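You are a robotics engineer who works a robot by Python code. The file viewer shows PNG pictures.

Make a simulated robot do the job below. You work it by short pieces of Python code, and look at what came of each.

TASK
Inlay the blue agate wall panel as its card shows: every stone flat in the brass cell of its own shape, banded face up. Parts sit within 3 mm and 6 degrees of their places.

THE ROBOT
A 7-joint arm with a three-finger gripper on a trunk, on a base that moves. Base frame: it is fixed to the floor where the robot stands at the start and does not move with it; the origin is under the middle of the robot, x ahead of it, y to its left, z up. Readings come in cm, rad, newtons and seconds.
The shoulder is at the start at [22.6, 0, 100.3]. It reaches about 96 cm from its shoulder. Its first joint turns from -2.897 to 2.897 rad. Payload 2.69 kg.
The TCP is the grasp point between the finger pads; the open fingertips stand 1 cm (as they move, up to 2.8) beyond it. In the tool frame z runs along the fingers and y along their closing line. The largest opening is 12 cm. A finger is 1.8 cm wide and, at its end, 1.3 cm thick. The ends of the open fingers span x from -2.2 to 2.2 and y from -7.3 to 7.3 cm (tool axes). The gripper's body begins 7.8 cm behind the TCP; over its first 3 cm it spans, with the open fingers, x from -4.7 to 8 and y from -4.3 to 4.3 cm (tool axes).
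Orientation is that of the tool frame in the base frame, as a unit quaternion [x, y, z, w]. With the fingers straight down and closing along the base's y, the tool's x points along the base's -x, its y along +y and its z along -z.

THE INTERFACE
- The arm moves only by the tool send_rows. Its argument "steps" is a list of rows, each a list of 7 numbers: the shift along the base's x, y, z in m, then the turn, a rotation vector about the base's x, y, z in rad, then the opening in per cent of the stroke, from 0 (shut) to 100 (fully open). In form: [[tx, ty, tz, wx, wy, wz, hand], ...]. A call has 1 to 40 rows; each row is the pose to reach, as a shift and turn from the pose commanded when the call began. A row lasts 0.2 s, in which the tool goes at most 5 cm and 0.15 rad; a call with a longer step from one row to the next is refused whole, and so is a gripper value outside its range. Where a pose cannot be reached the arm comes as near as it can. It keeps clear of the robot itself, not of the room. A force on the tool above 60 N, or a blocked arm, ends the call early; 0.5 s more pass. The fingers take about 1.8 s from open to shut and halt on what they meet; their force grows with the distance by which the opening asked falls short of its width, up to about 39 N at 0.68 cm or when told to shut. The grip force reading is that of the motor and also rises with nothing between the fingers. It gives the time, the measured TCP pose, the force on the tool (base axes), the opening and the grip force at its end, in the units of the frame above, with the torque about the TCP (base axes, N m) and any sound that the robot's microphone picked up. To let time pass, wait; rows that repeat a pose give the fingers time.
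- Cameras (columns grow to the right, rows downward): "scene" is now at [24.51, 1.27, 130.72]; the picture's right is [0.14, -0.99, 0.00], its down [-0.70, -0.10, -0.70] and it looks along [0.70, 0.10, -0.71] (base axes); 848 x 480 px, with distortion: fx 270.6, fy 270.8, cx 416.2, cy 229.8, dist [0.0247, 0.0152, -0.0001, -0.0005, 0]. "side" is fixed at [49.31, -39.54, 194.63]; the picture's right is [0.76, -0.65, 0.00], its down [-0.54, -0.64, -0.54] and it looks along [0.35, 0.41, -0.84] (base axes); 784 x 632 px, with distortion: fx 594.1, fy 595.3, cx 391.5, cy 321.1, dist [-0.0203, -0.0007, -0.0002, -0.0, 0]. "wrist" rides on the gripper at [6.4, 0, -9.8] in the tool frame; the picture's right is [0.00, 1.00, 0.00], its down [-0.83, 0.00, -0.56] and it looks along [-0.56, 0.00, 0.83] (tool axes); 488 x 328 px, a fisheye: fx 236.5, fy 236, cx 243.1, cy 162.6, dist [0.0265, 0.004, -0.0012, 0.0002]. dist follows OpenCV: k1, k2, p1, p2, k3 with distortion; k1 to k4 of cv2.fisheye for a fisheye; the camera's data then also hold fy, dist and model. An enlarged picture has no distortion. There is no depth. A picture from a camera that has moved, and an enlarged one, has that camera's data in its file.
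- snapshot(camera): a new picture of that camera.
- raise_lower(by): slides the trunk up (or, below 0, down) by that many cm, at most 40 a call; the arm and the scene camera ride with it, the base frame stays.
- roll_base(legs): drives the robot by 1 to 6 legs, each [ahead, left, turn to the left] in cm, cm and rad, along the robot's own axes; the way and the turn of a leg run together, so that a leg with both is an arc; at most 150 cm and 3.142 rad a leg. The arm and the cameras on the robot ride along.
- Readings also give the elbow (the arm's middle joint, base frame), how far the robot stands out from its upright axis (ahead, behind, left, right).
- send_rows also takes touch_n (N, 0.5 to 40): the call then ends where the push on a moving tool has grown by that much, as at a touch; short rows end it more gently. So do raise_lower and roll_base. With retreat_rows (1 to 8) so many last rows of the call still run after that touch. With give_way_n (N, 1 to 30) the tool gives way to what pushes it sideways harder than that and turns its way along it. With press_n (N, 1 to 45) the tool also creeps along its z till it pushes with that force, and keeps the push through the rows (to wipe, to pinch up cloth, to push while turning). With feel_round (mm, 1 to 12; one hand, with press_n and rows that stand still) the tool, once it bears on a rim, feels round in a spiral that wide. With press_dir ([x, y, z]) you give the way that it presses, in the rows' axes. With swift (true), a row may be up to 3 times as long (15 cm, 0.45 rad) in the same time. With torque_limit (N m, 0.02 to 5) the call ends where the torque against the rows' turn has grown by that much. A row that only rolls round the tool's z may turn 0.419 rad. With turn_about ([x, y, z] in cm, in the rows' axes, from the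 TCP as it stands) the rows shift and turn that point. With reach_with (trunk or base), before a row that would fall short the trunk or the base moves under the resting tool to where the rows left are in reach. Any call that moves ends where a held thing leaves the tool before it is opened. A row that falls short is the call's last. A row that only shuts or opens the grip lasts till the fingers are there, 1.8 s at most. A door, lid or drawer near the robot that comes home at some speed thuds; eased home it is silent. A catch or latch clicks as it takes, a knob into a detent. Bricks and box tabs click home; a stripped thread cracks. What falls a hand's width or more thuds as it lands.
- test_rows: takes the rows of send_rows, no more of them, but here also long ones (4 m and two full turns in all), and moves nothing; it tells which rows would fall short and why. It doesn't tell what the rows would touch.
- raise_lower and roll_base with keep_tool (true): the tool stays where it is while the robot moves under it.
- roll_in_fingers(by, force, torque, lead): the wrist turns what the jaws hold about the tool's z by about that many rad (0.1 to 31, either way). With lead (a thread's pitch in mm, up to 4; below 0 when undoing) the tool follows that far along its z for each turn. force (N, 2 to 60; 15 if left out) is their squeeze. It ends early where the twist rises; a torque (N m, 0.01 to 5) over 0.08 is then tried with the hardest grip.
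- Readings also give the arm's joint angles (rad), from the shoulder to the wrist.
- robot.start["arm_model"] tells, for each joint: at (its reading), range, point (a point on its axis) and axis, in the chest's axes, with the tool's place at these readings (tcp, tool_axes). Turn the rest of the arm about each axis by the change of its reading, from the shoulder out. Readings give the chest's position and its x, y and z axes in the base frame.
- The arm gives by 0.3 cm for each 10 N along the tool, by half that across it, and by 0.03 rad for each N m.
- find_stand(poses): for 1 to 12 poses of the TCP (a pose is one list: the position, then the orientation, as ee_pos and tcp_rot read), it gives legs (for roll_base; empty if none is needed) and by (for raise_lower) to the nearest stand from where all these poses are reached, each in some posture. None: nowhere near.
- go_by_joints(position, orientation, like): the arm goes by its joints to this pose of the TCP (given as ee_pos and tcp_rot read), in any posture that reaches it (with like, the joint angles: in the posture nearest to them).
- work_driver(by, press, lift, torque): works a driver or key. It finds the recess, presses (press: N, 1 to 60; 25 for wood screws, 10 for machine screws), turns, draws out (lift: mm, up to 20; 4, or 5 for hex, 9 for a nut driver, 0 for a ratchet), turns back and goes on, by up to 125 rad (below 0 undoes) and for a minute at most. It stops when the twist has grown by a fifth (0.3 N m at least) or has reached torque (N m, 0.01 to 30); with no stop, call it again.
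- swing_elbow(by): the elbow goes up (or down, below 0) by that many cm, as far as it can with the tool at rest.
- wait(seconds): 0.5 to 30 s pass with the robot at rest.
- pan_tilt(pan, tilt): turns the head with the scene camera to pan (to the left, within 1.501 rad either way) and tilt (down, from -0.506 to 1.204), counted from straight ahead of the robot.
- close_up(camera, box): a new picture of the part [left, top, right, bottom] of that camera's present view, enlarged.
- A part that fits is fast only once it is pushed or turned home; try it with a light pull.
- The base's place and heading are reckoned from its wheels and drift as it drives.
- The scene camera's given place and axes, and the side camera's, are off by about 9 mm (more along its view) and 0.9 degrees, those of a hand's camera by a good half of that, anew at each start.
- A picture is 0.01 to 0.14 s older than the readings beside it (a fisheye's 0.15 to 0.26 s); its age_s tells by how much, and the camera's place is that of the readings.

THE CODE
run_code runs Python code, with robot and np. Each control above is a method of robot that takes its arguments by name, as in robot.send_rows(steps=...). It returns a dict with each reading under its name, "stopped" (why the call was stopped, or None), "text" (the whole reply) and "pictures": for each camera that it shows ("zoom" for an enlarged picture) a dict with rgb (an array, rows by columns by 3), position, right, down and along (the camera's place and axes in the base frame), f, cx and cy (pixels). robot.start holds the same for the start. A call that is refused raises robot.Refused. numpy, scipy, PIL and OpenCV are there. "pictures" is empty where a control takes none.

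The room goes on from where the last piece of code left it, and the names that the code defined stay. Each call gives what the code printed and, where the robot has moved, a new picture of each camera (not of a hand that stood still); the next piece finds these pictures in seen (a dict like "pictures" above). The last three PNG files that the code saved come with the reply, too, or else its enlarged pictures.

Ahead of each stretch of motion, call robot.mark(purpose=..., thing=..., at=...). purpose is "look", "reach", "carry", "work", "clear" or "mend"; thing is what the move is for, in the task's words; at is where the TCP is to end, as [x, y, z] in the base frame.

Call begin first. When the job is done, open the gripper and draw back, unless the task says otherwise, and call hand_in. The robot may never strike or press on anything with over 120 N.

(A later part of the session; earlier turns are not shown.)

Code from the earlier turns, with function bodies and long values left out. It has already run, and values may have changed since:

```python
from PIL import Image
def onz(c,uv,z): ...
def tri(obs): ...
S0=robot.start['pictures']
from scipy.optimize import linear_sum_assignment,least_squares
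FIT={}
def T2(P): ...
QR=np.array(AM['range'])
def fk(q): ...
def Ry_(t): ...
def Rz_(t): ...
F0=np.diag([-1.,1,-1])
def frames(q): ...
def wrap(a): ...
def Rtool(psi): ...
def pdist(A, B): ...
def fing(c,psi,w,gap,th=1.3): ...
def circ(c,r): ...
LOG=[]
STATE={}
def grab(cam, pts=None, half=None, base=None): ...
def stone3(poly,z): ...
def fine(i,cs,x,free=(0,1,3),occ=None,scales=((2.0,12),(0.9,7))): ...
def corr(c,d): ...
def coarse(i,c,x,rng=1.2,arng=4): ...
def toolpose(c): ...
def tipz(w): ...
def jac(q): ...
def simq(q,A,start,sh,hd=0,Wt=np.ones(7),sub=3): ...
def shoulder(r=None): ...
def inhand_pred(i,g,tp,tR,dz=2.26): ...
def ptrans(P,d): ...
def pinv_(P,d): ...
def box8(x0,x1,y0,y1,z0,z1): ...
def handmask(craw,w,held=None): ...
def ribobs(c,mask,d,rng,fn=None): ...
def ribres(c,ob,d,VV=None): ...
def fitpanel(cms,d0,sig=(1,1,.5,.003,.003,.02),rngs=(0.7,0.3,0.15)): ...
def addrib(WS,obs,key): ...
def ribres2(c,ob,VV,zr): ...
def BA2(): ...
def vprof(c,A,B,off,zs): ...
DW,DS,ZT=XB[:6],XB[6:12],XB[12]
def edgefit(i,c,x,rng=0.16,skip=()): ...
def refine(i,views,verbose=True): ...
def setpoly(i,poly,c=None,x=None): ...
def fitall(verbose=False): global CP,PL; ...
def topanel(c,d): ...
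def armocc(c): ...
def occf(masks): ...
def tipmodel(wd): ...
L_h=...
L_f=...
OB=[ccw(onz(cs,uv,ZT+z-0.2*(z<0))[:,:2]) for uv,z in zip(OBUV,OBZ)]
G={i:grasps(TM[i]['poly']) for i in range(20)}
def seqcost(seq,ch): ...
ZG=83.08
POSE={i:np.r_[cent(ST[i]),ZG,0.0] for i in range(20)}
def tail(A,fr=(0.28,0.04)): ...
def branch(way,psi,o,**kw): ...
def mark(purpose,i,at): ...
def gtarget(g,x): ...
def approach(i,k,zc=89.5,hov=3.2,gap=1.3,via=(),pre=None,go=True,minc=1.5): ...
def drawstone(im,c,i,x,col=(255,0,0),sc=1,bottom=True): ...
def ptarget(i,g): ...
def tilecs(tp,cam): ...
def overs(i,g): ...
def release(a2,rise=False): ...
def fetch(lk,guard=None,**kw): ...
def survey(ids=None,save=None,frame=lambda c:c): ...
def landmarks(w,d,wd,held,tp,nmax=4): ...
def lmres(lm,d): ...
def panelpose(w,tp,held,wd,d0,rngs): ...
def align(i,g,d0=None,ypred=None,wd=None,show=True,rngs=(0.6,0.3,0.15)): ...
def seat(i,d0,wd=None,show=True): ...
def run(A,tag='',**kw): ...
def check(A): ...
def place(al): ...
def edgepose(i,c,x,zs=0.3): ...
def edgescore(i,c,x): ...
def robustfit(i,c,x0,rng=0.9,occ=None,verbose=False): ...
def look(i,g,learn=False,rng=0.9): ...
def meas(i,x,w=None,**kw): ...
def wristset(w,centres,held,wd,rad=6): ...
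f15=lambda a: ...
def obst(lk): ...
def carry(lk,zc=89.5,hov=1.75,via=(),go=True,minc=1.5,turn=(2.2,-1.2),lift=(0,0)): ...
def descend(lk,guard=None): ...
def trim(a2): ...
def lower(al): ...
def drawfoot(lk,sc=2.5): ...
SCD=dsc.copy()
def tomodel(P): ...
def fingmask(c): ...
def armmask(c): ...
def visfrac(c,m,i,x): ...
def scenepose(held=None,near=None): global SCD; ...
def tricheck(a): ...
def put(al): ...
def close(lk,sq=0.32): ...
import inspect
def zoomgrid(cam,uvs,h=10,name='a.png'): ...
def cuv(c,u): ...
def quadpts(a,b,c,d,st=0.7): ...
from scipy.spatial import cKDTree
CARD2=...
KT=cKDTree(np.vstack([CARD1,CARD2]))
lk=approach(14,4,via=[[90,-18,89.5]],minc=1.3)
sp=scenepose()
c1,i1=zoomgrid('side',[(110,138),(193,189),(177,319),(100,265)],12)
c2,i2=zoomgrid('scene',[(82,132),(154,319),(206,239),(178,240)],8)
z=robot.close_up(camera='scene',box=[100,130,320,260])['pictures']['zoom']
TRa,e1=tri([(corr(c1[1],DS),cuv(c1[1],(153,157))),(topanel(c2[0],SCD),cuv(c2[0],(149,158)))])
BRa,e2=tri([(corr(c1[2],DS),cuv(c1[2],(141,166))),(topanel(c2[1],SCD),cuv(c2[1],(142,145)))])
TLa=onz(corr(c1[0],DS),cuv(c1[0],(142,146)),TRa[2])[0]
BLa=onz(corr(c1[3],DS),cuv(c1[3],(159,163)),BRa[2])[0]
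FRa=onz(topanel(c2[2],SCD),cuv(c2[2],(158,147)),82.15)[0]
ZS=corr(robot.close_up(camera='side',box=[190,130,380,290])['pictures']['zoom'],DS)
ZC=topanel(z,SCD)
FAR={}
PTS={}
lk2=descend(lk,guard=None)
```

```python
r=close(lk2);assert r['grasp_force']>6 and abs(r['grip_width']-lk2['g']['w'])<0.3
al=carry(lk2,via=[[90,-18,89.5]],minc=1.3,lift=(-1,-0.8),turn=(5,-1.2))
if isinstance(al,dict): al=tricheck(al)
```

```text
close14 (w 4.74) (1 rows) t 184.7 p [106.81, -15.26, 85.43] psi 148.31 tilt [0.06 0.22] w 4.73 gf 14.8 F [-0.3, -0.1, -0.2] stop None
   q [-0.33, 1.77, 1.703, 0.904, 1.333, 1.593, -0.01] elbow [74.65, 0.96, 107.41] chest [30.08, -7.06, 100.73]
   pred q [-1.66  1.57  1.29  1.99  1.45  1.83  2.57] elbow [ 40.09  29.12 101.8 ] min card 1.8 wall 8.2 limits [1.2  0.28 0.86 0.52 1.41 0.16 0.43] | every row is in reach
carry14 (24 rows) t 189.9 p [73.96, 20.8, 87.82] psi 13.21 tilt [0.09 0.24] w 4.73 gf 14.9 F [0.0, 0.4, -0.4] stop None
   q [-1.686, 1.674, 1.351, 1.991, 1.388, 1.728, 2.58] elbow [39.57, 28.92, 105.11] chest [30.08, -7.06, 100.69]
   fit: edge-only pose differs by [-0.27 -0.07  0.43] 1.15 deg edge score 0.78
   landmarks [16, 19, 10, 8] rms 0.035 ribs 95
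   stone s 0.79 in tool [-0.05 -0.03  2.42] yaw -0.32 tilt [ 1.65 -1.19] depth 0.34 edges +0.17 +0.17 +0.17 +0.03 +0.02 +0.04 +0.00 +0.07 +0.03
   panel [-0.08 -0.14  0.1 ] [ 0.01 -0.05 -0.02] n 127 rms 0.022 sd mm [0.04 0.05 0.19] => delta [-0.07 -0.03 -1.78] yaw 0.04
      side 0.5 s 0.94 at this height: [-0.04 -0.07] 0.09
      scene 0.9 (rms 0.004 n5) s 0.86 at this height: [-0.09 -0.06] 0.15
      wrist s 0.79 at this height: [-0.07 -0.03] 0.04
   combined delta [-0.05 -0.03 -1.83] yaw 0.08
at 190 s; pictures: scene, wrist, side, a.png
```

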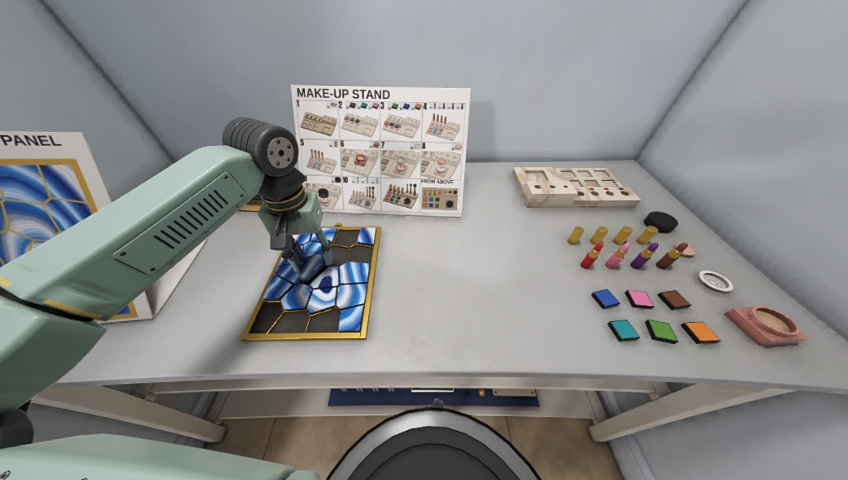

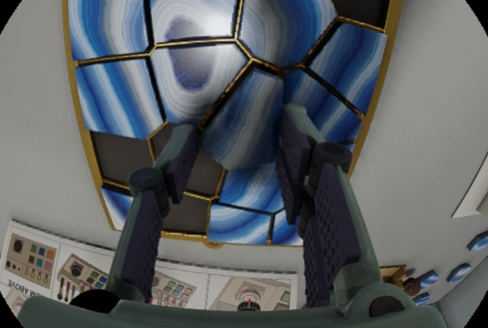

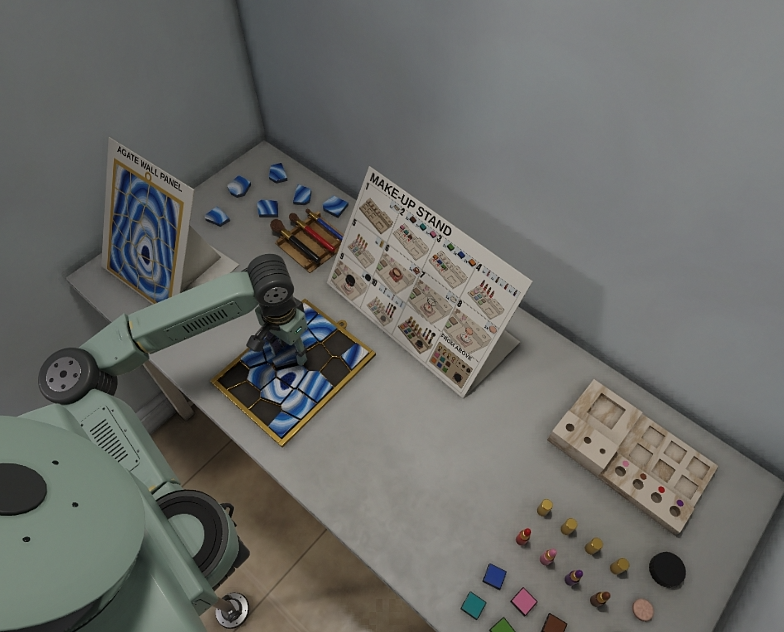

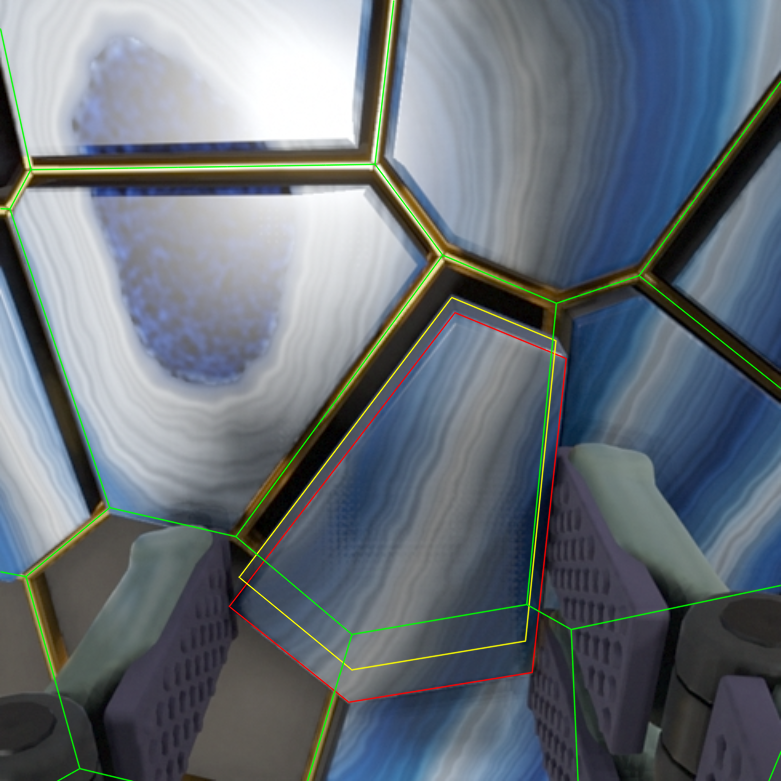

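```python
se=put(al)
```

```text
fingers over [9, 6, 16, 12] stop 0.48 above the seat
lower14 (7 rows) t 191.5 p [73.92, 20.68, 86.55] psi 13.21 tilt [-0.11 -0.01] w 4.73 gf 15.3 F [0.5, -0.6, 2.2] stop None
   q [-1.689, 1.656, 1.374, 2.004, 1.408, 1.712, 2.576] elbow [38.96, 29.16, 104.54] chest [30.07, -7.07, 100.69]
   fit: edge-only pose differs by [-0.03 -0.    0.11] 0.07 deg edge score 0.68
   landmarks [16, 19, 10, 8] rms 0.051 ribs 81
   stone s 0.80 in tool [-0.05 -0.03  2.43] yaw -0.27 tilt [ 1.28 -1.33] depth 0.33 edges +0.02 +0.13 +0.15 +0.04 +0.03 +0.04 +0.04 +0.02 +0.03
   panel [-0.03 -0.21  0.  ] [-0.06 -0.17 -0.03] n 113 rms 0.029 sd mm [0.04 0.05 0.19] => delta [-0.01  0.06 -0.48] yaw -0.05
      side 0.5 s 0.94 at this height: [0.01 0.02] -0.00
      scene 0.9 (rms 0.006 n5) s 0.83 at this height: [-0.05  0.03] 0.06
      wrist s 0.80 at this height: [-0.01  0.06] -0.01
   combined delta [ 0.01  0.06 -0.54] yaw -0.00
release14 (5 rows) t 193.1 p [73.92, 20.52, 88.04] psi 13.21 tilt [-0.11 -0.01] w 5.59 gf 0.1 F [-0.6, -0.3, 0.6] stop None
   q [-1.688, 1.674, 1.347, 1.993, 1.382, 1.73, 2.578] elbow [39.23, 28.67, 105.35] chest [30.07, -7.07, 100.69]
   fit: edge-only pose differs by [-0.04 -0.01  0.14] 0.32 deg edge score 0.69
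   landmarks [16, 19, 10, 8] rms 0.057 ribs 71
   seat 14: s 0.90 offset [-0.02 -0.03 -0.04] yaw -0.24 tilt [ 0.55 -0.25] n 103 0.034 panel [-0.15 -0.07  0.33] 0.01
at 193 s; pictures: scene, wrist, side, a.png, b.png
```

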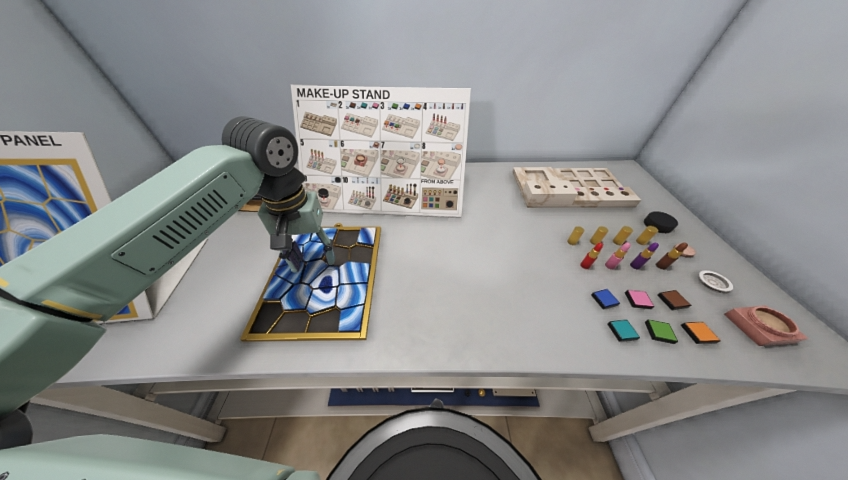

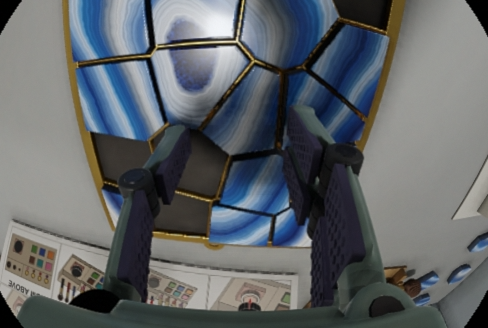

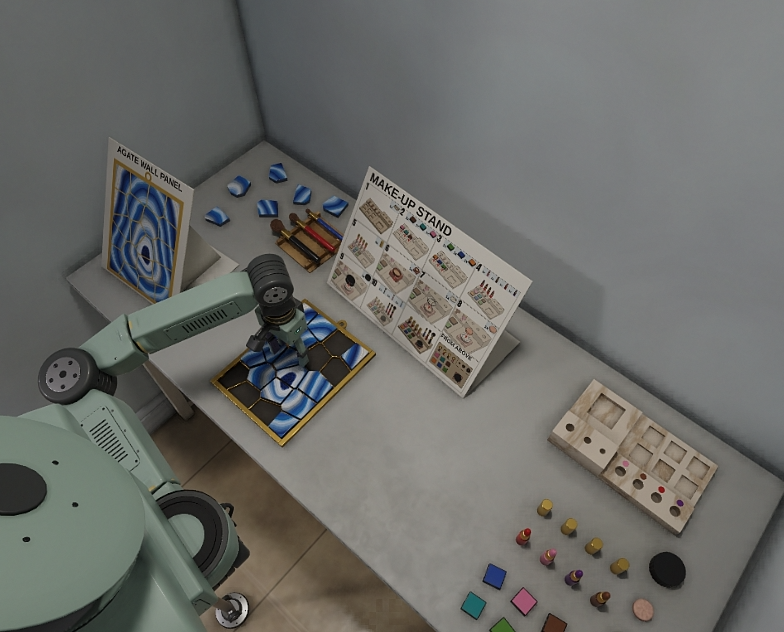

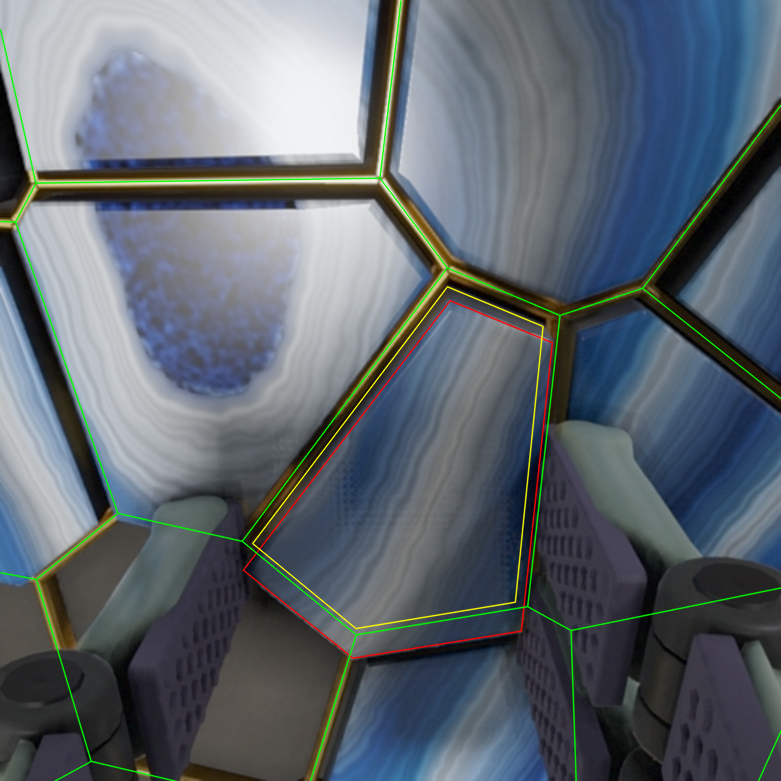

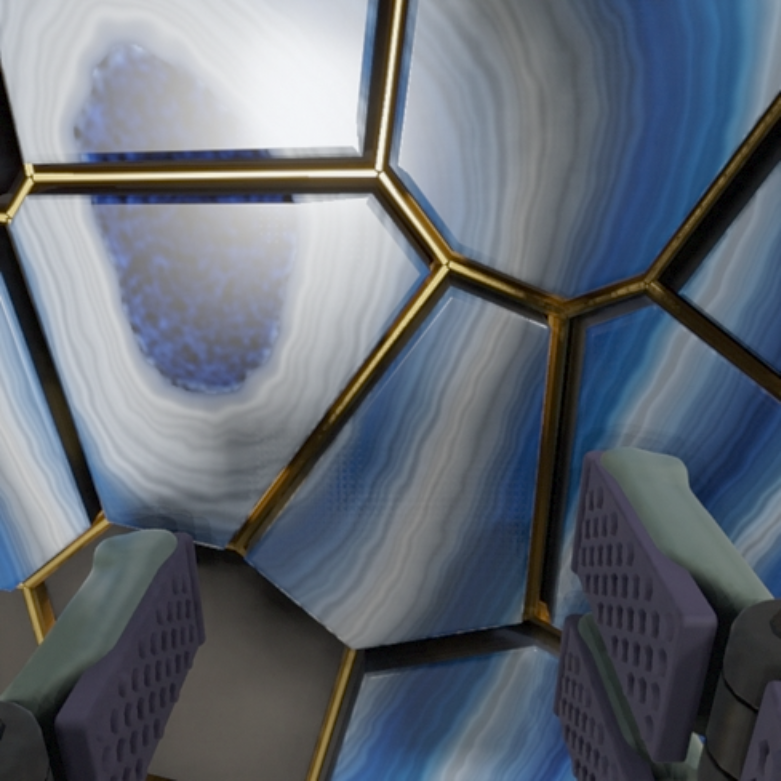

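```python
bk1=FRa-BRa;bk1[2]=0
CARD1=np.vstack([quadpts(TLa,TRa,BRa,BLa),quadpts(TLa+[.3,.07,0],TRa+[.3,.07,0],BRa+[.3,.07,0],BLa+[.3,.07,0],1.0),quadpts(BLa,BRa,BRa+bk1,BLa+bk1,1.5)])
mT=(TLa+TRa)/2;mB=(BLa+BRa)/2
CARD1=np.vstack([CARD1,quadpts(mB+(mT-mB)*0.75,mB+(mT-mB)*0.75+[.01,0,0],mB+bk1,mB,1.5)])
KT=cKDTree(np.vstack([CARD1,CARD2]))
print(QR,robot.start['joint angles'],robot.start['elbow'],robot.start['ee_pos'])
print(STATE['r'].keys());print({k:v for k,v in STATE['r'].items() if k not in('A','text','cmd')})
D=[]
for a,b in zip(LOG[:-1],LOG[1:]):
    if 'A' in b and 'cmd' in a and b['stopped'] is None and len(b['A'])>=8:
        D.append((np.array(a['joint angles']),np.r_[a['cmd']['p'],a['cmd']['psi']],b['A'],np.array(b['joint angles']),shoulder(b),b['tag']))
print(len(D))
for q0,s0,A,q1,(sh,hd),tag in D:
    Q=simq(q0,A,s0,sh,hd,sub=2);print(tag,q0,'->',q1,'err',Q[-1]-q1)
```

```text
[[-2.86  2.86]
 [-1.15  2.16]
 [-2.57  2.57]
 [ 0.03  2.57]
 [-2.86  2.86]
 [-2.01  2.01]
 [-3.    3.  ]] [-0.557, 2.143, 1.023, 2.119, 0.805, 1.663, 1.377] [49.35, 12.78, 121.56] [44.75, -22.58, 103.47]
dict_keys(['stopped', 'clock', 'ee_pos', 'tcp_rot', 'force', 'wrist_torque', 'grip_width', 'grasp_force', 'joint angles', 'elbow', "joints allow a turn about the tool's z of", 'trunk travel left (down, up)', 'robot x, y, heading', 'stands out', 'chest position', 'chest axes', 'head pan, tilt', 'tag', 'cmd', 'A', 'text'])
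{'stopped': None, 'clock': 193.1, 'ee_pos': [73.92, 20.52, 88.04], 'tcp_rot': [-0.115, 0.993, 0.0, -0.001], 'force': [-0.6, -0.3, 0.6], 'wrist_torque': [-0.01, -0.02, -0.02], 'grip_width': 5.59, 'grasp_force': 0.1, 'joint angles': [-1.688, 1.674, 1.347, 1.993, 1.382, 1.73, 2.578], 'elbow': [39.23, 28.67, 105.35], "joints allow a turn about the tool's z of": [0.349, -2.967], 'trunk travel left (down, up)': [-58.4, 3.0], 'robot x, y, heading': [17.36, -6.97, 0.002], 'stands out': [61.5, 30.6, 42.4, 30.6], 'chest position': [30.07, -7.07, 100.69], 'chest axes': [[1.0, 0.0, 0.0001], [0.0, 1.0, 0.0], [-0.0001, 0.0, 1.0]], 'head pan, tilt': [0.141, 0.791], 'tag': 'release14 (5 rows)'}
29
carry19 (16 rows) [-0.86  1.82  1.4   2.35  1.28  1.51  0.37] -> [-1.91  1.75  1.36  2.12  1.3   1.66  1.13] err [-0.35  0.06  0.58  0.24  0.24 -0.5  -0.87]
approach10 (13 rows) [-1.92  1.75  1.36  2.14  1.31  1.65  1.12] -> [-1.27  1.88  1.38  2.16  1.21  1.55 -0.64] err [-0.83 -1.31 -0.37  0.03  1.07  1.02 -0.36]
carry10 (17 rows) [-1.27  1.85  1.45  2.2   1.28  1.5  -0.67] -> [-1.93  1.9   1.47  1.99  1.24  1.52 -1.3 ] err [-0.63  0.27  0.86  0.08 -0.01 -0.64 -1.72]
approach8 (8 rows) [-1.92  1.88  1.51  2.    1.27  1.5  -1.31] -> [-2.07  1.92  1.53  1.78  1.22  1.53 -1.47] err [-0.78 -1.2  -0.62 -0.11  1.65  0.9   3.88]
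carry8 (27 rows) [-2.07  1.88  1.58  1.81  1.27  1.48 -1.49] -> [-1.62  1.75  1.34  2.14  1.3   1.66  0.81] err [ 0.2  -1.06 -1.45 -0.3  -2.68  0.75 -0.71]
approach13 (13 rows) [-1.62  1.73  1.38  2.16  1.33  1.64  0.8 ] -> [-0.74  1.91  1.5   1.87  1.23  1.54 -0.7 ] err [-0.79 -1.12 -0.24  0.05  1.1   0.73 -0.62]
carry13 (23 rows) [-0.74  1.87  1.55  1.91  1.28  1.49 -0.71] -> [-1.74  1.71  1.28  2.29  1.26  1.7   2.28] err [-0.2  -0.19  0.56 -0.2   0.45 -0.25 -2.06]
approach9 (11 rows) [-1.74  1.7   1.28  2.31  1.27  1.69  2.29] -> [-1.01  1.75  1.38  1.91  1.33  1.69  2.67] err [-0.82 -1.11 -0.37  0.19  1.07  0.79  0.97]
carry9 (40 rows) [-1.01  1.71  1.44  1.94  1.4   1.64  2.66] -> [-1.62  1.86  1.5   1.82  1.28  1.56 -1.74] err [-0.29 -0.98 -0.04 -0.17  1.03  0.54  1.23]
approach6 (10 rows) [-1.62  1.84  1.53  1.84  1.31  1.54 -1.76] -> [-1.36  1.83  1.66  1.03  1.3   1.63 -1.82] err [-0.82 -0.83 -0.57 -0.27  1.64  0.42  3.32]
carry6 (27 rows) [-1.38  1.8   1.68  1.08  1.32  1.58 -1.83] -> [-1.64  1.71  1.41  1.72  1.4   1.71  0.98] err [ 0.67 -0.89 -1.59 -1.03  0.29  2.2   1.61]
approach16 (23 rows) [-1.66  1.69  1.43  1.75  1.43  1.68  0.98] -> [-0.32  1.9   1.57  1.53  1.24  1.58 -0.33] err [-1.09 -0.55  0.3  -0.37  0.72  0.11 -0.42]
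carry16 (21 rows) [-0.33  1.85  1.62  1.57  1.3   1.52 -0.35] -> [-1.73  1.74  1.36  2.1   1.31  1.66  0.92] err [ 0.19  0.01  0.76 -0.55  0.31 -0.42 -1.62]
lower16 (8 rows) [-1.73  1.74  1.36  2.1   1.31  1.66  0.92] -> [-1.74  1.72  1.39  2.12  1.35  1.64  0.91] err [-0.81 -1.12 -0.22 -0.02  0.99  0.8  -0.45]
approach18 (21 rows) [-1.73  1.72  1.39  2.12  1.35  1.64  0.91] -> [-0.36  1.77  1.41  1.84  1.33  1.67  1.98] err [-0.66 -1.19 -0.5   0.01  1.44  0.88 -0.25]
carry18 (23 rows) [-0.37  1.73  1.46  1.87  1.38  1.62  1.97] -> [-1.88  1.74  1.24  2.44  1.21  1.64  0.79] err [ 0.13 -0.23  0.49 -0.24  0.51 -0.21  0.66]
approach15 (17 rows) [-1.88  1.74  1.24  2.45  1.21  1.65  0.8 ] -> [-0.49  1.86  1.59  1.42  1.28  1.58  0.7 ] err [-0.91 -1.13 -0.89  0.33  1.59  0.78 -0.31]
carry15 (20 rows) [-0.5   1.82  1.63  1.45  1.32  1.54  0.69] -> [-1.9   1.86  1.37  2.24  1.23  1.54 -0.63] err [ 0.01  0.09  0.79 -0.66  0.26 -0.5  -0.49]
approach17 (23 rows) [-1.9   1.87  1.37  2.24  1.22  1.54 -0.64] -> [0.08 1.8  1.62 0.85 1.37 1.68 0.33] err [-1.33 -0.37  0.15  0.12  0.61 -0.03  4.26]
carry17 (22 rows) [0.04 1.75 1.64 0.93 1.39 1.62 0.29] -> [-1.36  1.85  1.51  1.82  1.28  1.55 -0.61] err [ 0.75  0.19  1.18 -1.19  0.01 -0.54 -0.75]
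approach11 (11 rows) [-1.36  1.84  1.53  1.84  1.31  1.53 -0.63] -> [-1.05  1.87  1.36  2.2   1.21  1.56 -1.3 ] err [ 1.34 -0.83 -1.94 -0.27  0.96  2.49  3.41]
carry11 (15 rows) [-1.05  1.83  1.44  2.24  1.29  1.51 -1.31] -> [-1.45  1.72  1.44  1.67  1.41  1.69 -0.32] err [-0.5  -0.36  0.38  0.13  0.51 -0.11  3.58]
lower11 (8 rows) [-1.45  1.72  1.44  1.67  1.41  1.69 -0.32] -> [-1.46  1.7   1.46  1.69  1.44  1.67 -0.32] err [ 0.05 -1.23 -1.17 -0.45 -0.65  2.05  2.43]
approach7 (10 rows) [-1.46  1.7   1.46  1.69  1.44  1.67 -0.32] -> [-1.84  1.72  1.42  1.61  1.41  1.71  0.14] err [-0.05 -1.19 -1.03 -0.42 -0.71  1.98  2.32]
carry7 (16 rows) [-1.85  1.68  1.46  1.65  1.45  1.66  0.13] -> [-1.49  1.69  1.42  1.56  1.45  1.72  1.32] err [-0.43 -1.17 -1.08 -0.46 -0.65  2.02  2.8 ]
approach12 (14 rows) [-1.49  1.69  1.41  1.57  1.45  1.72  1.32] -> [-1.37  1.92  1.27  2.47  1.13  1.48 -0.4 ] err [-0.99 -0.28  0.43 -0.55  0.56 -0.1   0.03]
carry12 (15 rows) [-1.36  1.9   1.37  2.5   1.22  1.43 -0.42] -> [-1.75  1.68  1.37  1.92  1.4   1.72  1.71] err [-0.72 -0.52  0.14  0.39  0.6   0.05 -1.81]
approach14 (21 rows) [-1.75  1.68  1.36  1.92  1.39  1.72  1.72] -> [-0.31  1.81  1.69  0.85  1.31  1.64  0.  ] err [-1.02 -0.87 -0.7  -0.19  1.67  0.49  0.48]
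carry14 (24 rows) [-0.33  1.77  1.7   0.9   1.33  1.59 -0.01] -> [-1.69  1.67  1.35  1.99  1.39  1.73  2.58] err [ 0.22 -0.33  0.71 -1.21  0.5  -0.11 -1.37]
at 193 s; pictures: none, as the robot has not moved
```

```python
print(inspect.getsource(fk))
import types,dis
def gnames(co):
    s=set(i.argval for i in dis.get_instructions(co) if i.opname in('LOAD_GLOBAL',))
    for k in co.co_consts:
        if isinstance(k,types.CodeType): s|=gnames(k)
    return s
def deps(roots):
    seen_=set();st=list(roots);out={}
    while st:
        n_=st.pop()
        if n_ in seen_: continue
        seen_.add(n_);v_=globals().get(n_)
        if isinstance(v_,types.FunctionType) and v_.__globals__ is globals():
            for m_ in gnames(v_.__code__): st.append(m_);out.setdefault(m_,[]).append(n_)
    return out
DEP=deps(['approach','fetch','put','survey','tricheck','solve','check','drawfoot','scenepose','seat','tri','onz'])
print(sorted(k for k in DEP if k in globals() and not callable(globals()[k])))
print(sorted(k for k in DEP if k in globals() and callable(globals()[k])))
print({k:v for k,v in DEP.items() if len(k)<=2})
```

```text
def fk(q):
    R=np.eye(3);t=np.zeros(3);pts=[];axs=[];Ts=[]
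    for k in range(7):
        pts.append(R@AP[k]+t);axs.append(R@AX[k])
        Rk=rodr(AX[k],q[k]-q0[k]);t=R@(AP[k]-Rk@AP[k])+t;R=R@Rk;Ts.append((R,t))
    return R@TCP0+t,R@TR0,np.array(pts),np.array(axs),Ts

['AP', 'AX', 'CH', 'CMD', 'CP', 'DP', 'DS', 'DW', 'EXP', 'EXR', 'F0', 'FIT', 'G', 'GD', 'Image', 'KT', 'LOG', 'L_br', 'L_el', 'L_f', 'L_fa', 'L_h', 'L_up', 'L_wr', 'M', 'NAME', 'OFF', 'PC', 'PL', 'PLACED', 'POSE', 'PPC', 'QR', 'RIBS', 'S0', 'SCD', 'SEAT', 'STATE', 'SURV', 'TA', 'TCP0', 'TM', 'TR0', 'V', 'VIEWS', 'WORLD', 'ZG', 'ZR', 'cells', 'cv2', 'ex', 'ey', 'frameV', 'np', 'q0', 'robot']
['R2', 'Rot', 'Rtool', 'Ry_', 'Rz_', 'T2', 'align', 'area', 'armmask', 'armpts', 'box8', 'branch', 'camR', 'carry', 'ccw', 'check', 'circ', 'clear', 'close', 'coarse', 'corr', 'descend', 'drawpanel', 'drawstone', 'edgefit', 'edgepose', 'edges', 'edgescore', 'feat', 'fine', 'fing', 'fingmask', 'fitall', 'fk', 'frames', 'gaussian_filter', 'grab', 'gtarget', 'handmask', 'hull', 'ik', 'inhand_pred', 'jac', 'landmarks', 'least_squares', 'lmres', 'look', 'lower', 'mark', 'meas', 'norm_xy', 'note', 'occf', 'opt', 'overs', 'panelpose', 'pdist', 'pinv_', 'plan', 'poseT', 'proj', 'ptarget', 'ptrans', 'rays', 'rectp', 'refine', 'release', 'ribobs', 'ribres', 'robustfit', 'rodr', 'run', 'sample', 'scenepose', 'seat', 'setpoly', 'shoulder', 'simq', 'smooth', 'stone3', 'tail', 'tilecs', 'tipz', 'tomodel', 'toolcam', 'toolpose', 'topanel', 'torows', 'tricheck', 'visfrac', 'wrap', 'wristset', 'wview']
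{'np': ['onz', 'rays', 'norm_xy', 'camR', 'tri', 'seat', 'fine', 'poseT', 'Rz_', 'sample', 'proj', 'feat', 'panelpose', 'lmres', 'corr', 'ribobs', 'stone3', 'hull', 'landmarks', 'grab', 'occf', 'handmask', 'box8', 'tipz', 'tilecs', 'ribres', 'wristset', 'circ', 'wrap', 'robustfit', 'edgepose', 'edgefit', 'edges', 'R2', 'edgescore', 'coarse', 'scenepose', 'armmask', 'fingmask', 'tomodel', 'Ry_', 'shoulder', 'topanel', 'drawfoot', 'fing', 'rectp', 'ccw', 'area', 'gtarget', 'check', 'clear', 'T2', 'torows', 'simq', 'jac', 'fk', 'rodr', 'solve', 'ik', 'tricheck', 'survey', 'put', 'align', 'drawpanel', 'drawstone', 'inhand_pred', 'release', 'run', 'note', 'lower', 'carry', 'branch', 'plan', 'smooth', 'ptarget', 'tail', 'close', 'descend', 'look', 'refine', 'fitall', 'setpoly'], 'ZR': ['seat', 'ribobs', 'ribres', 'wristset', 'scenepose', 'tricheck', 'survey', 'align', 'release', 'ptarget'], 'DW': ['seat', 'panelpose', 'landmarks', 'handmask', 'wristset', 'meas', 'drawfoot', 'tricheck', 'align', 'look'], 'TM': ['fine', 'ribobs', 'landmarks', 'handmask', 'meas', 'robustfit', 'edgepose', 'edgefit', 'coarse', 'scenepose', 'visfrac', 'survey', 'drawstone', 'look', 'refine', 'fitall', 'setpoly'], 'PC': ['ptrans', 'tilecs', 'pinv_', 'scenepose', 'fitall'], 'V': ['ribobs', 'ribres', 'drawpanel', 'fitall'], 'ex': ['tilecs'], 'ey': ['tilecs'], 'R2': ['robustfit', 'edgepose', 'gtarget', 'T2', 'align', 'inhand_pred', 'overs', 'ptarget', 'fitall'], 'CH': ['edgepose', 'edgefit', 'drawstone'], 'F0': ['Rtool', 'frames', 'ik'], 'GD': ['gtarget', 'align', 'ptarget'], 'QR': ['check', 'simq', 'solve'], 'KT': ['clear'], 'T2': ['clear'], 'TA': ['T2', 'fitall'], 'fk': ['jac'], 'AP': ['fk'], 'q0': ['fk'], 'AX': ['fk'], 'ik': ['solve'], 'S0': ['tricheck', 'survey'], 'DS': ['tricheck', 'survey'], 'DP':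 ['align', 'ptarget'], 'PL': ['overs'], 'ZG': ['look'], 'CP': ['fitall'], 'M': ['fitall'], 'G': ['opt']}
at 193 s; pictures: none, as the robot has not moved
```

```python
am=robot.start['arm_model'];print({k:(v if k!='joints' else '..') for k,v in am.items()} if isinstance(am,dict) else am)
q0=np.array([j['at'] for j in am['joints']],float) if isinstance(am,dict) and 'joints' in am else None
print(q0)
qn=np.array(STATE['r']['joint angles']);sh,hd=shoulder();print(jac(qn)[0]+sh,frames(qn)[-1]+sh,STATE['p'])
def _t():
    for qa,s0,A,qb,(sh,hd),tag in D:
        Q=simq(qa,A,s0,sh,hd,sub=2);print(tag,qb,'err',Q[-1]-qb)
_t()
```

```text
{'at': [-0.55606, 2.14239, 1.02294, 2.11848, 0.80512, 1.66312, 1.37724], 'range': [[-2.86234, 2.86234], [-1.15192, 2.16421], [-2.56563, 2.56563], [0.03491, 2.56563], [-2.86234, 2.86234], [-2.00713, 2.00713], [-3.00197, 3.00197]], 'point': [[10.0, 0.0, 10.0], [10.0, 0.0, 0.0], [17.71, 4.79, 5.84], [36.46, 12.9, 21.02], [36.79, 1.37, 24.52], [32.1, -22.55, 26.78], [32.1, -22.55, 19.78]], 'axis': [[0.0, 0.0, -1.0], [0.5278, -0.8493, 0.0], [0.7143, 0.4439, 0.541], [0.6672, -0.1986, -0.7179], [-0.1917, -0.9771, 0.0922], [0.9813, -0.1925, -0.0001], [-0.0002, -0.0001, -1.0]], 'slides': [False, False, False, False, False, False, False], 'tcp': [32.1, -22.55, 3.24], 'tool_axes': [[-1.0, 0.0002, 0.0002], [0.0002, 1.0, -0.0001], [-0.0002, -0.0001, -1.0]]}
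None
Traceback (most recent call last):
  File "code104", line 4, in <module>
    qn=np.array(STATE['r']['joint angles']);sh,hd=shoulder();print(jac(qn)[0]+sh,frames(qn)[-1]+sh,STATE['p'])
                                                                   ~~~^^^^
  File "code34", line 3, in jac
    P,R,pts,axs,_=fk(q);return P-[10,0,0],R,np.vstack([np.cross(axs,P-pts).T/100,axs.T])
                  ~~^^^
  File "code16", line 22, in fk
    Rk=rodr(AX[k],q[k]-q0[k]);t=R@(AP[k]-Rk@AP[k])+t;R=R@Rk;Ts.append((R,t))
                       ~~^^^
TypeError: 'NoneType' object is not subscriptable
at 193 s; pictures: none, as the robot has not moved
```

```python
q0=np.array(am['at'],float)
qn=np.array(STATE['r']['joint angles']);sh,hd=shoulder();print(jac(qn)[0]+sh,frames(qn)[-1]+sh,STATE['p'])
def _t():
    for qa,s0,A,qb,(sh,hd),tag in D:
        Q=simq(qa,A,s0,sh,hd,sub=2);print(tag,qb,'err',Q[-1]-qb)
_t()
```

```text
[73.96 20.55 88.02] [73.96 20.55 88.02] [73.92 20.52 88.04]
carry19 (16 rows) [-1.91  1.75  1.36  2.12  1.3   1.66  1.13] err [ 0.05 -0.17 -0.1   0.01  0.1   0.18 -0.05]
approach10 (13 rows) [-1.27  1.88  1.38  2.16  1.21  1.55 -0.64] err [-0.04  0.22  0.1   0.01 -0.13 -0.21  0.09]
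carry10 (17 rows) [-1.93  1.9   1.47  1.99  1.24  1.52 -1.3 ] err [ 0.    0.01  0.01 -0.   -0.01 -0.02  0.01]
approach8 (8 rows) [-2.07  1.92  1.53  1.78  1.22  1.53 -1.47] err [ 0.   -0.   -0.    0.    0.01  0.01 -0.01]
carry8 (27 rows) [-1.62  1.75  1.34  2.14  1.3   1.66  0.81] err [ 0.02 -0.05 -0.02  0.    0.03  0.05 -0.02]
approach13 (13 rows) [-0.74  1.91  1.5   1.87  1.23  1.54 -0.7 ] err [ 0.    0.11  0.08  0.   -0.08 -0.1   0.04]
carry13 (23 rows) [-1.74  1.71  1.28  2.29  1.26  1.7   2.28] err [ 0.1  -0.27 -0.14  0.01  0.12  0.28 -0.07]
approach9 (11 rows) [-1.01  1.75  1.38  1.91  1.33  1.69  2.67] err [-0.    0.01  0.01  0.   -0.   -0.01  0.  ]
carry9 (40 rows) [-1.62  1.86  1.5   1.82  1.28  1.56 -1.74] err [ 0.02  0.29  0.23  0.   -0.24 -0.26  0.11]
approach6 (10 rows) [-1.36  1.83  1.66  1.03  1.3   1.63 -1.82] err [-0.01 -0.01 -0.01  0.01  0.01 -0.   -0.01]
carry6 (27 rows) [-1.64  1.71  1.41  1.72  1.4   1.71  0.98] err [-0.    0.   -0.    0.01  0.   -0.   -0.01]
approach16 (23 rows) [-0.32  1.9   1.57  1.53  1.24  1.58 -0.33] err [ 0.    0.05  0.05 -0.   -0.05 -0.04  0.02]
carry16 (21 rows) [-1.73  1.74  1.36  2.1   1.31  1.66  0.92] err [ 0.03 -0.1  -0.06 -0.    0.06  0.11 -0.03]
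lower16 (8 rows) [-1.74  1.72  1.39  2.12  1.35  1.64  0.91] err [ 0.01  0.   -0.    0.   -0.    0.   -0.  ]
approach18 (21 rows) [-0.36  1.77  1.41  1.84  1.33  1.67  1.98] err [ 0.    0.01  0.    0.01 -0.   -0.    0.  ]
carry18 (23 rows) [-1.88  1.74  1.24  2.44  1.21  1.64  0.79] err [ 0.01 -0.01 -0.    0.    0.    0.01 -0.01]
approach15 (17 rows) [-0.49  1.86  1.59  1.42  1.28  1.58  0.7 ] err [ 0.01  0.    0.01 -0.   -0.01 -0.    0.  ]
carry15 (20 rows) [-1.9   1.86  1.37  2.24  1.23  1.54 -0.63] err [-0.03  0.16  0.07  0.   -0.08 -0.15  0.06]
approach17 (23 rows) [0.08 1.8  1.62 0.85 1.37 1.68 0.33] err [ 0.01  0.02  0.05 -0.   -0.05 -0.02  0.  ]
carry17 (22 rows) [-1.36  1.85  1.51  1.82  1.28  1.55 -0.61] err [ 0.    0.01  0.    0.   -0.01 -0.    0.  ]
approach11 (11 rows) [-1.05  1.87  1.36  2.2   1.21  1.56 -1.3 ] err [-0.02  0.13  0.06  0.01 -0.07 -0.13  0.05]
carry11 (15 rows) [-1.45  1.72  1.44  1.67  1.41  1.69 -0.32] err [-0.   -0.01 -0.01  0.   -0.    0.    0.01]
lower11 (8 rows) [-1.46  1.7   1.46  1.69  1.44  1.67 -0.32] err [-0. -0. -0.  0. -0. -0. -0.]
approach7 (10 rows) [-1.84  1.72  1.42  1.61  1.41  1.71  0.14] err [ 0.   -0.03 -0.03  0.01  0.03  0.03 -0.  ]
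carry7 (16 rows) [-1.49  1.69  1.42  1.56  1.45  1.72  1.32] err [ 0.   -0.01 -0.01  0.01  0.01  0.01 -0.  ]
approach12 (14 rows) [-1.37  1.92  1.27  2.47  1.13  1.48 -0.4 ] err [-0.   -0.01 -0.01  0.   -0.    0.    0.  ]
carry12 (15 rows) [-1.75  1.68  1.37  1.92  1.4   1.72  1.71] err [ 0.02 -0.1  -0.07  0.    0.06  0.1  -0.  ]
approach14 (21 rows) [-0.31  1.81  1.69  0.85  1.31  1.64  0.  ] err [ 0.    0.02  0.05  0.01 -0.05 -0.02  0.01]
carry14 (24 rows) [-1.69  1.67  1.35  1.99  1.39  1.73  2.58] err [ 0.02 -0.1  -0.06  0.    0.06  0.1  -0.01]
at 193 s; pictures: none, as the robot has not moved
```

```python
def fastjac(q):
    R1=Rz_(-q[0]);R2_=R1@Ry_(-q[1]);R3=R2_@Rz_(-q[2]);E=R3@[3.53,0,-36];R4=R3@Ry_(-q[3]);Wp=E+R4@[-3.53,0,-36.01];R5=R4@Rz_(-q[4]);R6=R5@Ry_(-q[5]);Rt=R6@Rz_(-q[6])@F0;P=Wp+Rt[:,2]*23.54
    ax=-np.array([[0,0,1.],R1[:,1],R2_[:,2],R3[:,1],R4[:,2],R5[:,1],R6[:,2]]);pt=np.array([[0,0,0]]*3+[E,Wp,Wp,Wp],float)
    return P,Rt,np.vstack([np.cross(ax,P-pt).T/100,ax.T])
print(np.abs(fastjac(qn)[2]-jac(qn)[2]).max())
NS=[0.35,0.5,1]
def simq(q,A,start,sh,hd=0,Wt=None,sub=2,ns=None):
    m,k,pw=NS if ns is None else ns
    q=np.array(q,float);out=[];prev=np.r_[start]
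    for a in A:
        for t in np.arange(1,sub+1)/sub:
            b=prev+(a[:4]-prev)*t;Pt=Rz_(-hd)@(b[:3]-sh);Rt=Rtool(b[3]-hd)
            for it in range(2):
                P,R,J=fastjac(q);dR=Rt@R.T;e=np.r_[(Pt-P)/100,(dR[2,1]-dR[1,2])/2,(dR[0,2]-dR[2,0])/2,(dR[1,0]-dR[0,1])/2]
                Jp=J.T@np.linalg.inv(J@J.T+1e-6*np.eye(6));dq=Jp@e
                if it==0:
                    gq=(np.maximum(0,m-(q-QR[:,0]))/m)**pw-(np.maximum(0,m-(QR[:,1]-q))/m)**pw
                    dq=dq+(gq-Jp@(J@gq))*k*m/sub
                q=q+dq
        prev=a[:4];out.append(q.copy())
    return np.array(out)
def _r(ns): return np.concatenate([(simq(qa,np.vstack([A,A[-1:]]),s0,sh,hd,ns=ns)[-1]-qb)[[1,2,4,5]] for qa,s0,A,qb,(sh,hd),tag in D])
import time;t0=time.time()
for pw in(1,2):
    s_=least_squares(lambda p:_r([*p,pw]),[0.4,0.5],diff_step=0.02,max_nfev=8);print(pw,s_.x,np.sqrt(np.mean(s_.fun**2)),np.abs(s_.fun).max(),time.time()-t0)
```

```text
0.00013062980834394056
1 [0.28 2.17] 0.022413851956693657 0.06360674388241927 18.98884654045105
2 [0.3  3.86] 0.022896459060894582 0.07154164022045828 38.33832359313965
at 193 s; pictures: none, as the robot has not moved
```

```python
NS=[0.28,2.0,1]
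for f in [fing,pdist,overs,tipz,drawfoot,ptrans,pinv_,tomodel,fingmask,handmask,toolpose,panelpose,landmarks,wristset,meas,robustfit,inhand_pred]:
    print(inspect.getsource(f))
def _t():
    for i in range(6):
        for g in G[i]: print(i,'k',g['k'],'sc %.2f m %.2f s0 %.2f sv %.2f ang %.1f w %.2f'%(g['sc'],g['m'],g['s0'],g['sv'],g['ang'],g['w']),g['off'],'psi %.0f place %.0f'%(np.degrees(g['psi']),np.degrees(wrap(g['psi']+FIT[i][2]))),overs(i,g))
        print('   pick',T2(POSE[i][:3])[0],'place',T2(np.r_[FIT[i][:2],83])[0])
_t()
print(L_h.min(0),L_h.max(0),L_f.min(0),L_f.max(0),len(L_h),len(L_f))
```

```text
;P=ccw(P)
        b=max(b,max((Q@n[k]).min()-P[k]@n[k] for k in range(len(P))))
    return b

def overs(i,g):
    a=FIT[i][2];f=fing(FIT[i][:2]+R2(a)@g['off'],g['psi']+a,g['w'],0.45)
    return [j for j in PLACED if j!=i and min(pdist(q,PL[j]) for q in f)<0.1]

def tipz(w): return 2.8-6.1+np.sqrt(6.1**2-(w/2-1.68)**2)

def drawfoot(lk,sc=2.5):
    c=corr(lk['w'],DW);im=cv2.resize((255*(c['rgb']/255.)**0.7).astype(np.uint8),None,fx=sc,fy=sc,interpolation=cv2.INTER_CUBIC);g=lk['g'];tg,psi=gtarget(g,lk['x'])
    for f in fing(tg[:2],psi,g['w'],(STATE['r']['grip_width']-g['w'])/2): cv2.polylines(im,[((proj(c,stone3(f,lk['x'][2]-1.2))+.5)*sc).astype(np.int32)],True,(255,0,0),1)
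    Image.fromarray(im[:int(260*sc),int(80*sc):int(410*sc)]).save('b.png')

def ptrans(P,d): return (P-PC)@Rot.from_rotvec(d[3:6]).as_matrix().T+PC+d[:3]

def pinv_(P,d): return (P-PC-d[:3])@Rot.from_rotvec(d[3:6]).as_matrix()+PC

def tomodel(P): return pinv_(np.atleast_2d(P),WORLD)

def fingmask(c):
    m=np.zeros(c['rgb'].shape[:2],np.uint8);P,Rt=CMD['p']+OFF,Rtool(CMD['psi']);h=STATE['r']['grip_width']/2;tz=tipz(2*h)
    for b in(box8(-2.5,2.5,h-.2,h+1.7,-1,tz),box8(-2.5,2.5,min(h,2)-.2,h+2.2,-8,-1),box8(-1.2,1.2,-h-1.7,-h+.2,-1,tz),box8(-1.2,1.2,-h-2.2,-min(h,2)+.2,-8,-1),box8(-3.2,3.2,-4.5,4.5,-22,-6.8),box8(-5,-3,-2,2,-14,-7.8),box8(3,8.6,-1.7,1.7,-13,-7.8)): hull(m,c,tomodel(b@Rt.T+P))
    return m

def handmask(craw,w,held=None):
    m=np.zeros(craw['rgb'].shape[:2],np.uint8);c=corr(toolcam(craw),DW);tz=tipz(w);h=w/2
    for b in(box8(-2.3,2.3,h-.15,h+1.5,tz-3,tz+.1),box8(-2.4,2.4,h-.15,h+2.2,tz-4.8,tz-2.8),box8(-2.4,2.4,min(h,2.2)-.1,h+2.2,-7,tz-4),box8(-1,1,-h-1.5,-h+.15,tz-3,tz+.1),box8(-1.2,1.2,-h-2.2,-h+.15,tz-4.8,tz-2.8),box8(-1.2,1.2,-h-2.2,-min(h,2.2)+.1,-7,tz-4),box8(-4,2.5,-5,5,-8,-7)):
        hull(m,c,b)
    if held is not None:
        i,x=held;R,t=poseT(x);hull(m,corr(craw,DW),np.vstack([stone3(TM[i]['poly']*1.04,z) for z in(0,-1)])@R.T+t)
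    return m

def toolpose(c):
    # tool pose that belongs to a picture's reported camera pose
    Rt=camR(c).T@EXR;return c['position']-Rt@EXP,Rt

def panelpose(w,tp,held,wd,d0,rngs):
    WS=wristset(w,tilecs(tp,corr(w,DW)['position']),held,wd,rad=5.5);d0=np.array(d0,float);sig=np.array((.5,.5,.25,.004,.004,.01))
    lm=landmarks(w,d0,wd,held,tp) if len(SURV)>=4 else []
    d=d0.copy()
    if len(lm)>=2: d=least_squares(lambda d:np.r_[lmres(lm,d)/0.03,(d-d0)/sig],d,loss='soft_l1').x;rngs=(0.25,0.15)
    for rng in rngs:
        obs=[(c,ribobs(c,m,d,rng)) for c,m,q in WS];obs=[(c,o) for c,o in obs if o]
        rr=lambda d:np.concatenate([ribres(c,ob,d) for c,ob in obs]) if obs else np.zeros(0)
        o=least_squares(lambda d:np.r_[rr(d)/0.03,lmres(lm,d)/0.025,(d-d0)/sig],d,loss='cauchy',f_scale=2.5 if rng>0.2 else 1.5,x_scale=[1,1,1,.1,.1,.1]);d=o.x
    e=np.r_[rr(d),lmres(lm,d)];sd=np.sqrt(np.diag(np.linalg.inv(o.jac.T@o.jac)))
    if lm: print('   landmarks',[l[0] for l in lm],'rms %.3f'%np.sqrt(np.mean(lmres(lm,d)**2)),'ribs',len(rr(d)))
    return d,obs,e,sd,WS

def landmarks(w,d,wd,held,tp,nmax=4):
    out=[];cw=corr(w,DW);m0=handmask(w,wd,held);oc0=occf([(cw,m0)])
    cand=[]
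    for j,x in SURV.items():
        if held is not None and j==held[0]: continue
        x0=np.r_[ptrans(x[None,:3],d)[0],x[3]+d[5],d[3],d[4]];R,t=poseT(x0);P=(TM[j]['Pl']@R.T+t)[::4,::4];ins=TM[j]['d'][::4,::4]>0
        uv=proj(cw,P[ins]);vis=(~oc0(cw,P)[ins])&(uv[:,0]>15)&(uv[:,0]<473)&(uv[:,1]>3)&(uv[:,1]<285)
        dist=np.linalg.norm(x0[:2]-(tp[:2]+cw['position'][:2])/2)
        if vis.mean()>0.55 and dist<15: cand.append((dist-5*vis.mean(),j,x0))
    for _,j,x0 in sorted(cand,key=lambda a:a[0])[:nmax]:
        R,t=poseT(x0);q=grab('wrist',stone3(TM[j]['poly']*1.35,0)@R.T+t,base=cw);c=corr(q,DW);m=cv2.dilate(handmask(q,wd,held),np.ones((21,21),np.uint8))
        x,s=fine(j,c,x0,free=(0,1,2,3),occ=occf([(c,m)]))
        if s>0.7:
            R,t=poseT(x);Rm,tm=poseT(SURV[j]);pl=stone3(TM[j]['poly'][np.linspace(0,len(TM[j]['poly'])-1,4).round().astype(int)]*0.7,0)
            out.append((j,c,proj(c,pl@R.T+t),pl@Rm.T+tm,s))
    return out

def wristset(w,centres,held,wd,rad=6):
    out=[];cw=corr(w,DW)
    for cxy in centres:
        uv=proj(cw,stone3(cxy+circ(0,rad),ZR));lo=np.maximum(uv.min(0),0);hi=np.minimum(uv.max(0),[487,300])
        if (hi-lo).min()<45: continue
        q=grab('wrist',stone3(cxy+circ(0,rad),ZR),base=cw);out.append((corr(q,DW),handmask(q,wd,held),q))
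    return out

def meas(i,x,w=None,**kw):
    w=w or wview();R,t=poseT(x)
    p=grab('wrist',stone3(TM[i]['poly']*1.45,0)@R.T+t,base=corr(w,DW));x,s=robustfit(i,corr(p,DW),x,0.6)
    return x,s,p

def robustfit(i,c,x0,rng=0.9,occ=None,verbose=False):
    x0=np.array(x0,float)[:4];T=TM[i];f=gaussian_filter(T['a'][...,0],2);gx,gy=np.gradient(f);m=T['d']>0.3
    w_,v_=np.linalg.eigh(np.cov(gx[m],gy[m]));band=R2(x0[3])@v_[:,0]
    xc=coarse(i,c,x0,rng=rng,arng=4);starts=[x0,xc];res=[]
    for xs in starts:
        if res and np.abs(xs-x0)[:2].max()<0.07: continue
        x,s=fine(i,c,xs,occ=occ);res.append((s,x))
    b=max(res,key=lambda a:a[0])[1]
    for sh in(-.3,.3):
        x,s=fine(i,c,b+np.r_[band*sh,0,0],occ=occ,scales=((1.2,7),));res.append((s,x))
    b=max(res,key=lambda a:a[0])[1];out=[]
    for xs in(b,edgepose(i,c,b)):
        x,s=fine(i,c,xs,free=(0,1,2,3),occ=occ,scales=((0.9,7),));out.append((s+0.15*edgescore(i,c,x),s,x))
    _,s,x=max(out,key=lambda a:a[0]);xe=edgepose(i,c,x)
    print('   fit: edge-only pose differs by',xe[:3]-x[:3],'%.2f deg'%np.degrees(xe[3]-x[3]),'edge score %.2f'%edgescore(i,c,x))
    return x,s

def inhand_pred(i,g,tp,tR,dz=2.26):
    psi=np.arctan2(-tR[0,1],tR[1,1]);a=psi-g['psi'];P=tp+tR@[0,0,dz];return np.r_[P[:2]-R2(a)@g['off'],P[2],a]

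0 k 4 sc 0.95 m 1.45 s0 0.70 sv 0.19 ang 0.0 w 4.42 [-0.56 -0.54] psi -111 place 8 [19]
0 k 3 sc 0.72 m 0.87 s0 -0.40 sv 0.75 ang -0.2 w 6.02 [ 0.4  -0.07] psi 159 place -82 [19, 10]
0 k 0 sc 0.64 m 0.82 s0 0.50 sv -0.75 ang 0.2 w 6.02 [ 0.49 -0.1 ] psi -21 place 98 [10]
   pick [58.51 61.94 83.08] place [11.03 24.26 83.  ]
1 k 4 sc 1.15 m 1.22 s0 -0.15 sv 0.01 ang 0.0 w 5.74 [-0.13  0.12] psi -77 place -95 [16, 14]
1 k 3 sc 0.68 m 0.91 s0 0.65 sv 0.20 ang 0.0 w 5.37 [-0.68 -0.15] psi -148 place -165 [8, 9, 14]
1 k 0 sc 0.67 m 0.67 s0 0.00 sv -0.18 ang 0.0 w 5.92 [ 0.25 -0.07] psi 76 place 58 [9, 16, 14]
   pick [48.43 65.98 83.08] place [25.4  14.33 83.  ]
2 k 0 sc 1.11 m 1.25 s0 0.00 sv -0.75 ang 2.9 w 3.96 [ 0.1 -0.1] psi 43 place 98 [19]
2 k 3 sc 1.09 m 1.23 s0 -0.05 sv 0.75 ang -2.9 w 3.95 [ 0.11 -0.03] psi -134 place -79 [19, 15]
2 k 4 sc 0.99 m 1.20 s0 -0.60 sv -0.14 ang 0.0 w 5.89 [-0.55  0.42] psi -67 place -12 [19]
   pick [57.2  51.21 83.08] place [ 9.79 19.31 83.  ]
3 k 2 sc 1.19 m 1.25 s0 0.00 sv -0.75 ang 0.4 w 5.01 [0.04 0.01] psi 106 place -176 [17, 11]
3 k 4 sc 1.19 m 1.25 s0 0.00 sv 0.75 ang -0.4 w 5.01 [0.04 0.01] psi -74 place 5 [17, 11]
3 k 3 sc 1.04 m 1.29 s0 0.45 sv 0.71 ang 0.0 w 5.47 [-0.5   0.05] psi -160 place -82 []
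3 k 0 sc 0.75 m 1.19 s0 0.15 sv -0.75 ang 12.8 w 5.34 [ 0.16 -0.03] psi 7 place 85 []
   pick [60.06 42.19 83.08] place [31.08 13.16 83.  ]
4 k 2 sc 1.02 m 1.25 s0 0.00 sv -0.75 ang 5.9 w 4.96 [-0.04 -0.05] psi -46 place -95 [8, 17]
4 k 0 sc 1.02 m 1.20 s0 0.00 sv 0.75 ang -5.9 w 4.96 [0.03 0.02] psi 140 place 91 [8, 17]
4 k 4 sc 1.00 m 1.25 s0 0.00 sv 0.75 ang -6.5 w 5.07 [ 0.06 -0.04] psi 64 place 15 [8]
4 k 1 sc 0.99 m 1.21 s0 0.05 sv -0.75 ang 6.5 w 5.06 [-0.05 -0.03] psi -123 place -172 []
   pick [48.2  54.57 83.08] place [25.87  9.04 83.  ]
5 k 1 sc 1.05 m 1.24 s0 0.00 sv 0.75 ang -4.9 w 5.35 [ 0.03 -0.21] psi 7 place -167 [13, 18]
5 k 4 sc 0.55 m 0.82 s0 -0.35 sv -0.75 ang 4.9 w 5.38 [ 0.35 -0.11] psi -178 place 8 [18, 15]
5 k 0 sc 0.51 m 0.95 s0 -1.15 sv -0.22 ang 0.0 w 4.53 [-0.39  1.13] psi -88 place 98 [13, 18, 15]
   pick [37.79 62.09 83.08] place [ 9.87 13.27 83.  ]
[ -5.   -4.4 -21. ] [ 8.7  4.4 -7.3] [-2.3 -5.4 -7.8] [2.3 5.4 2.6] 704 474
at 193 s; pictures: none, as the robot has not moved
```

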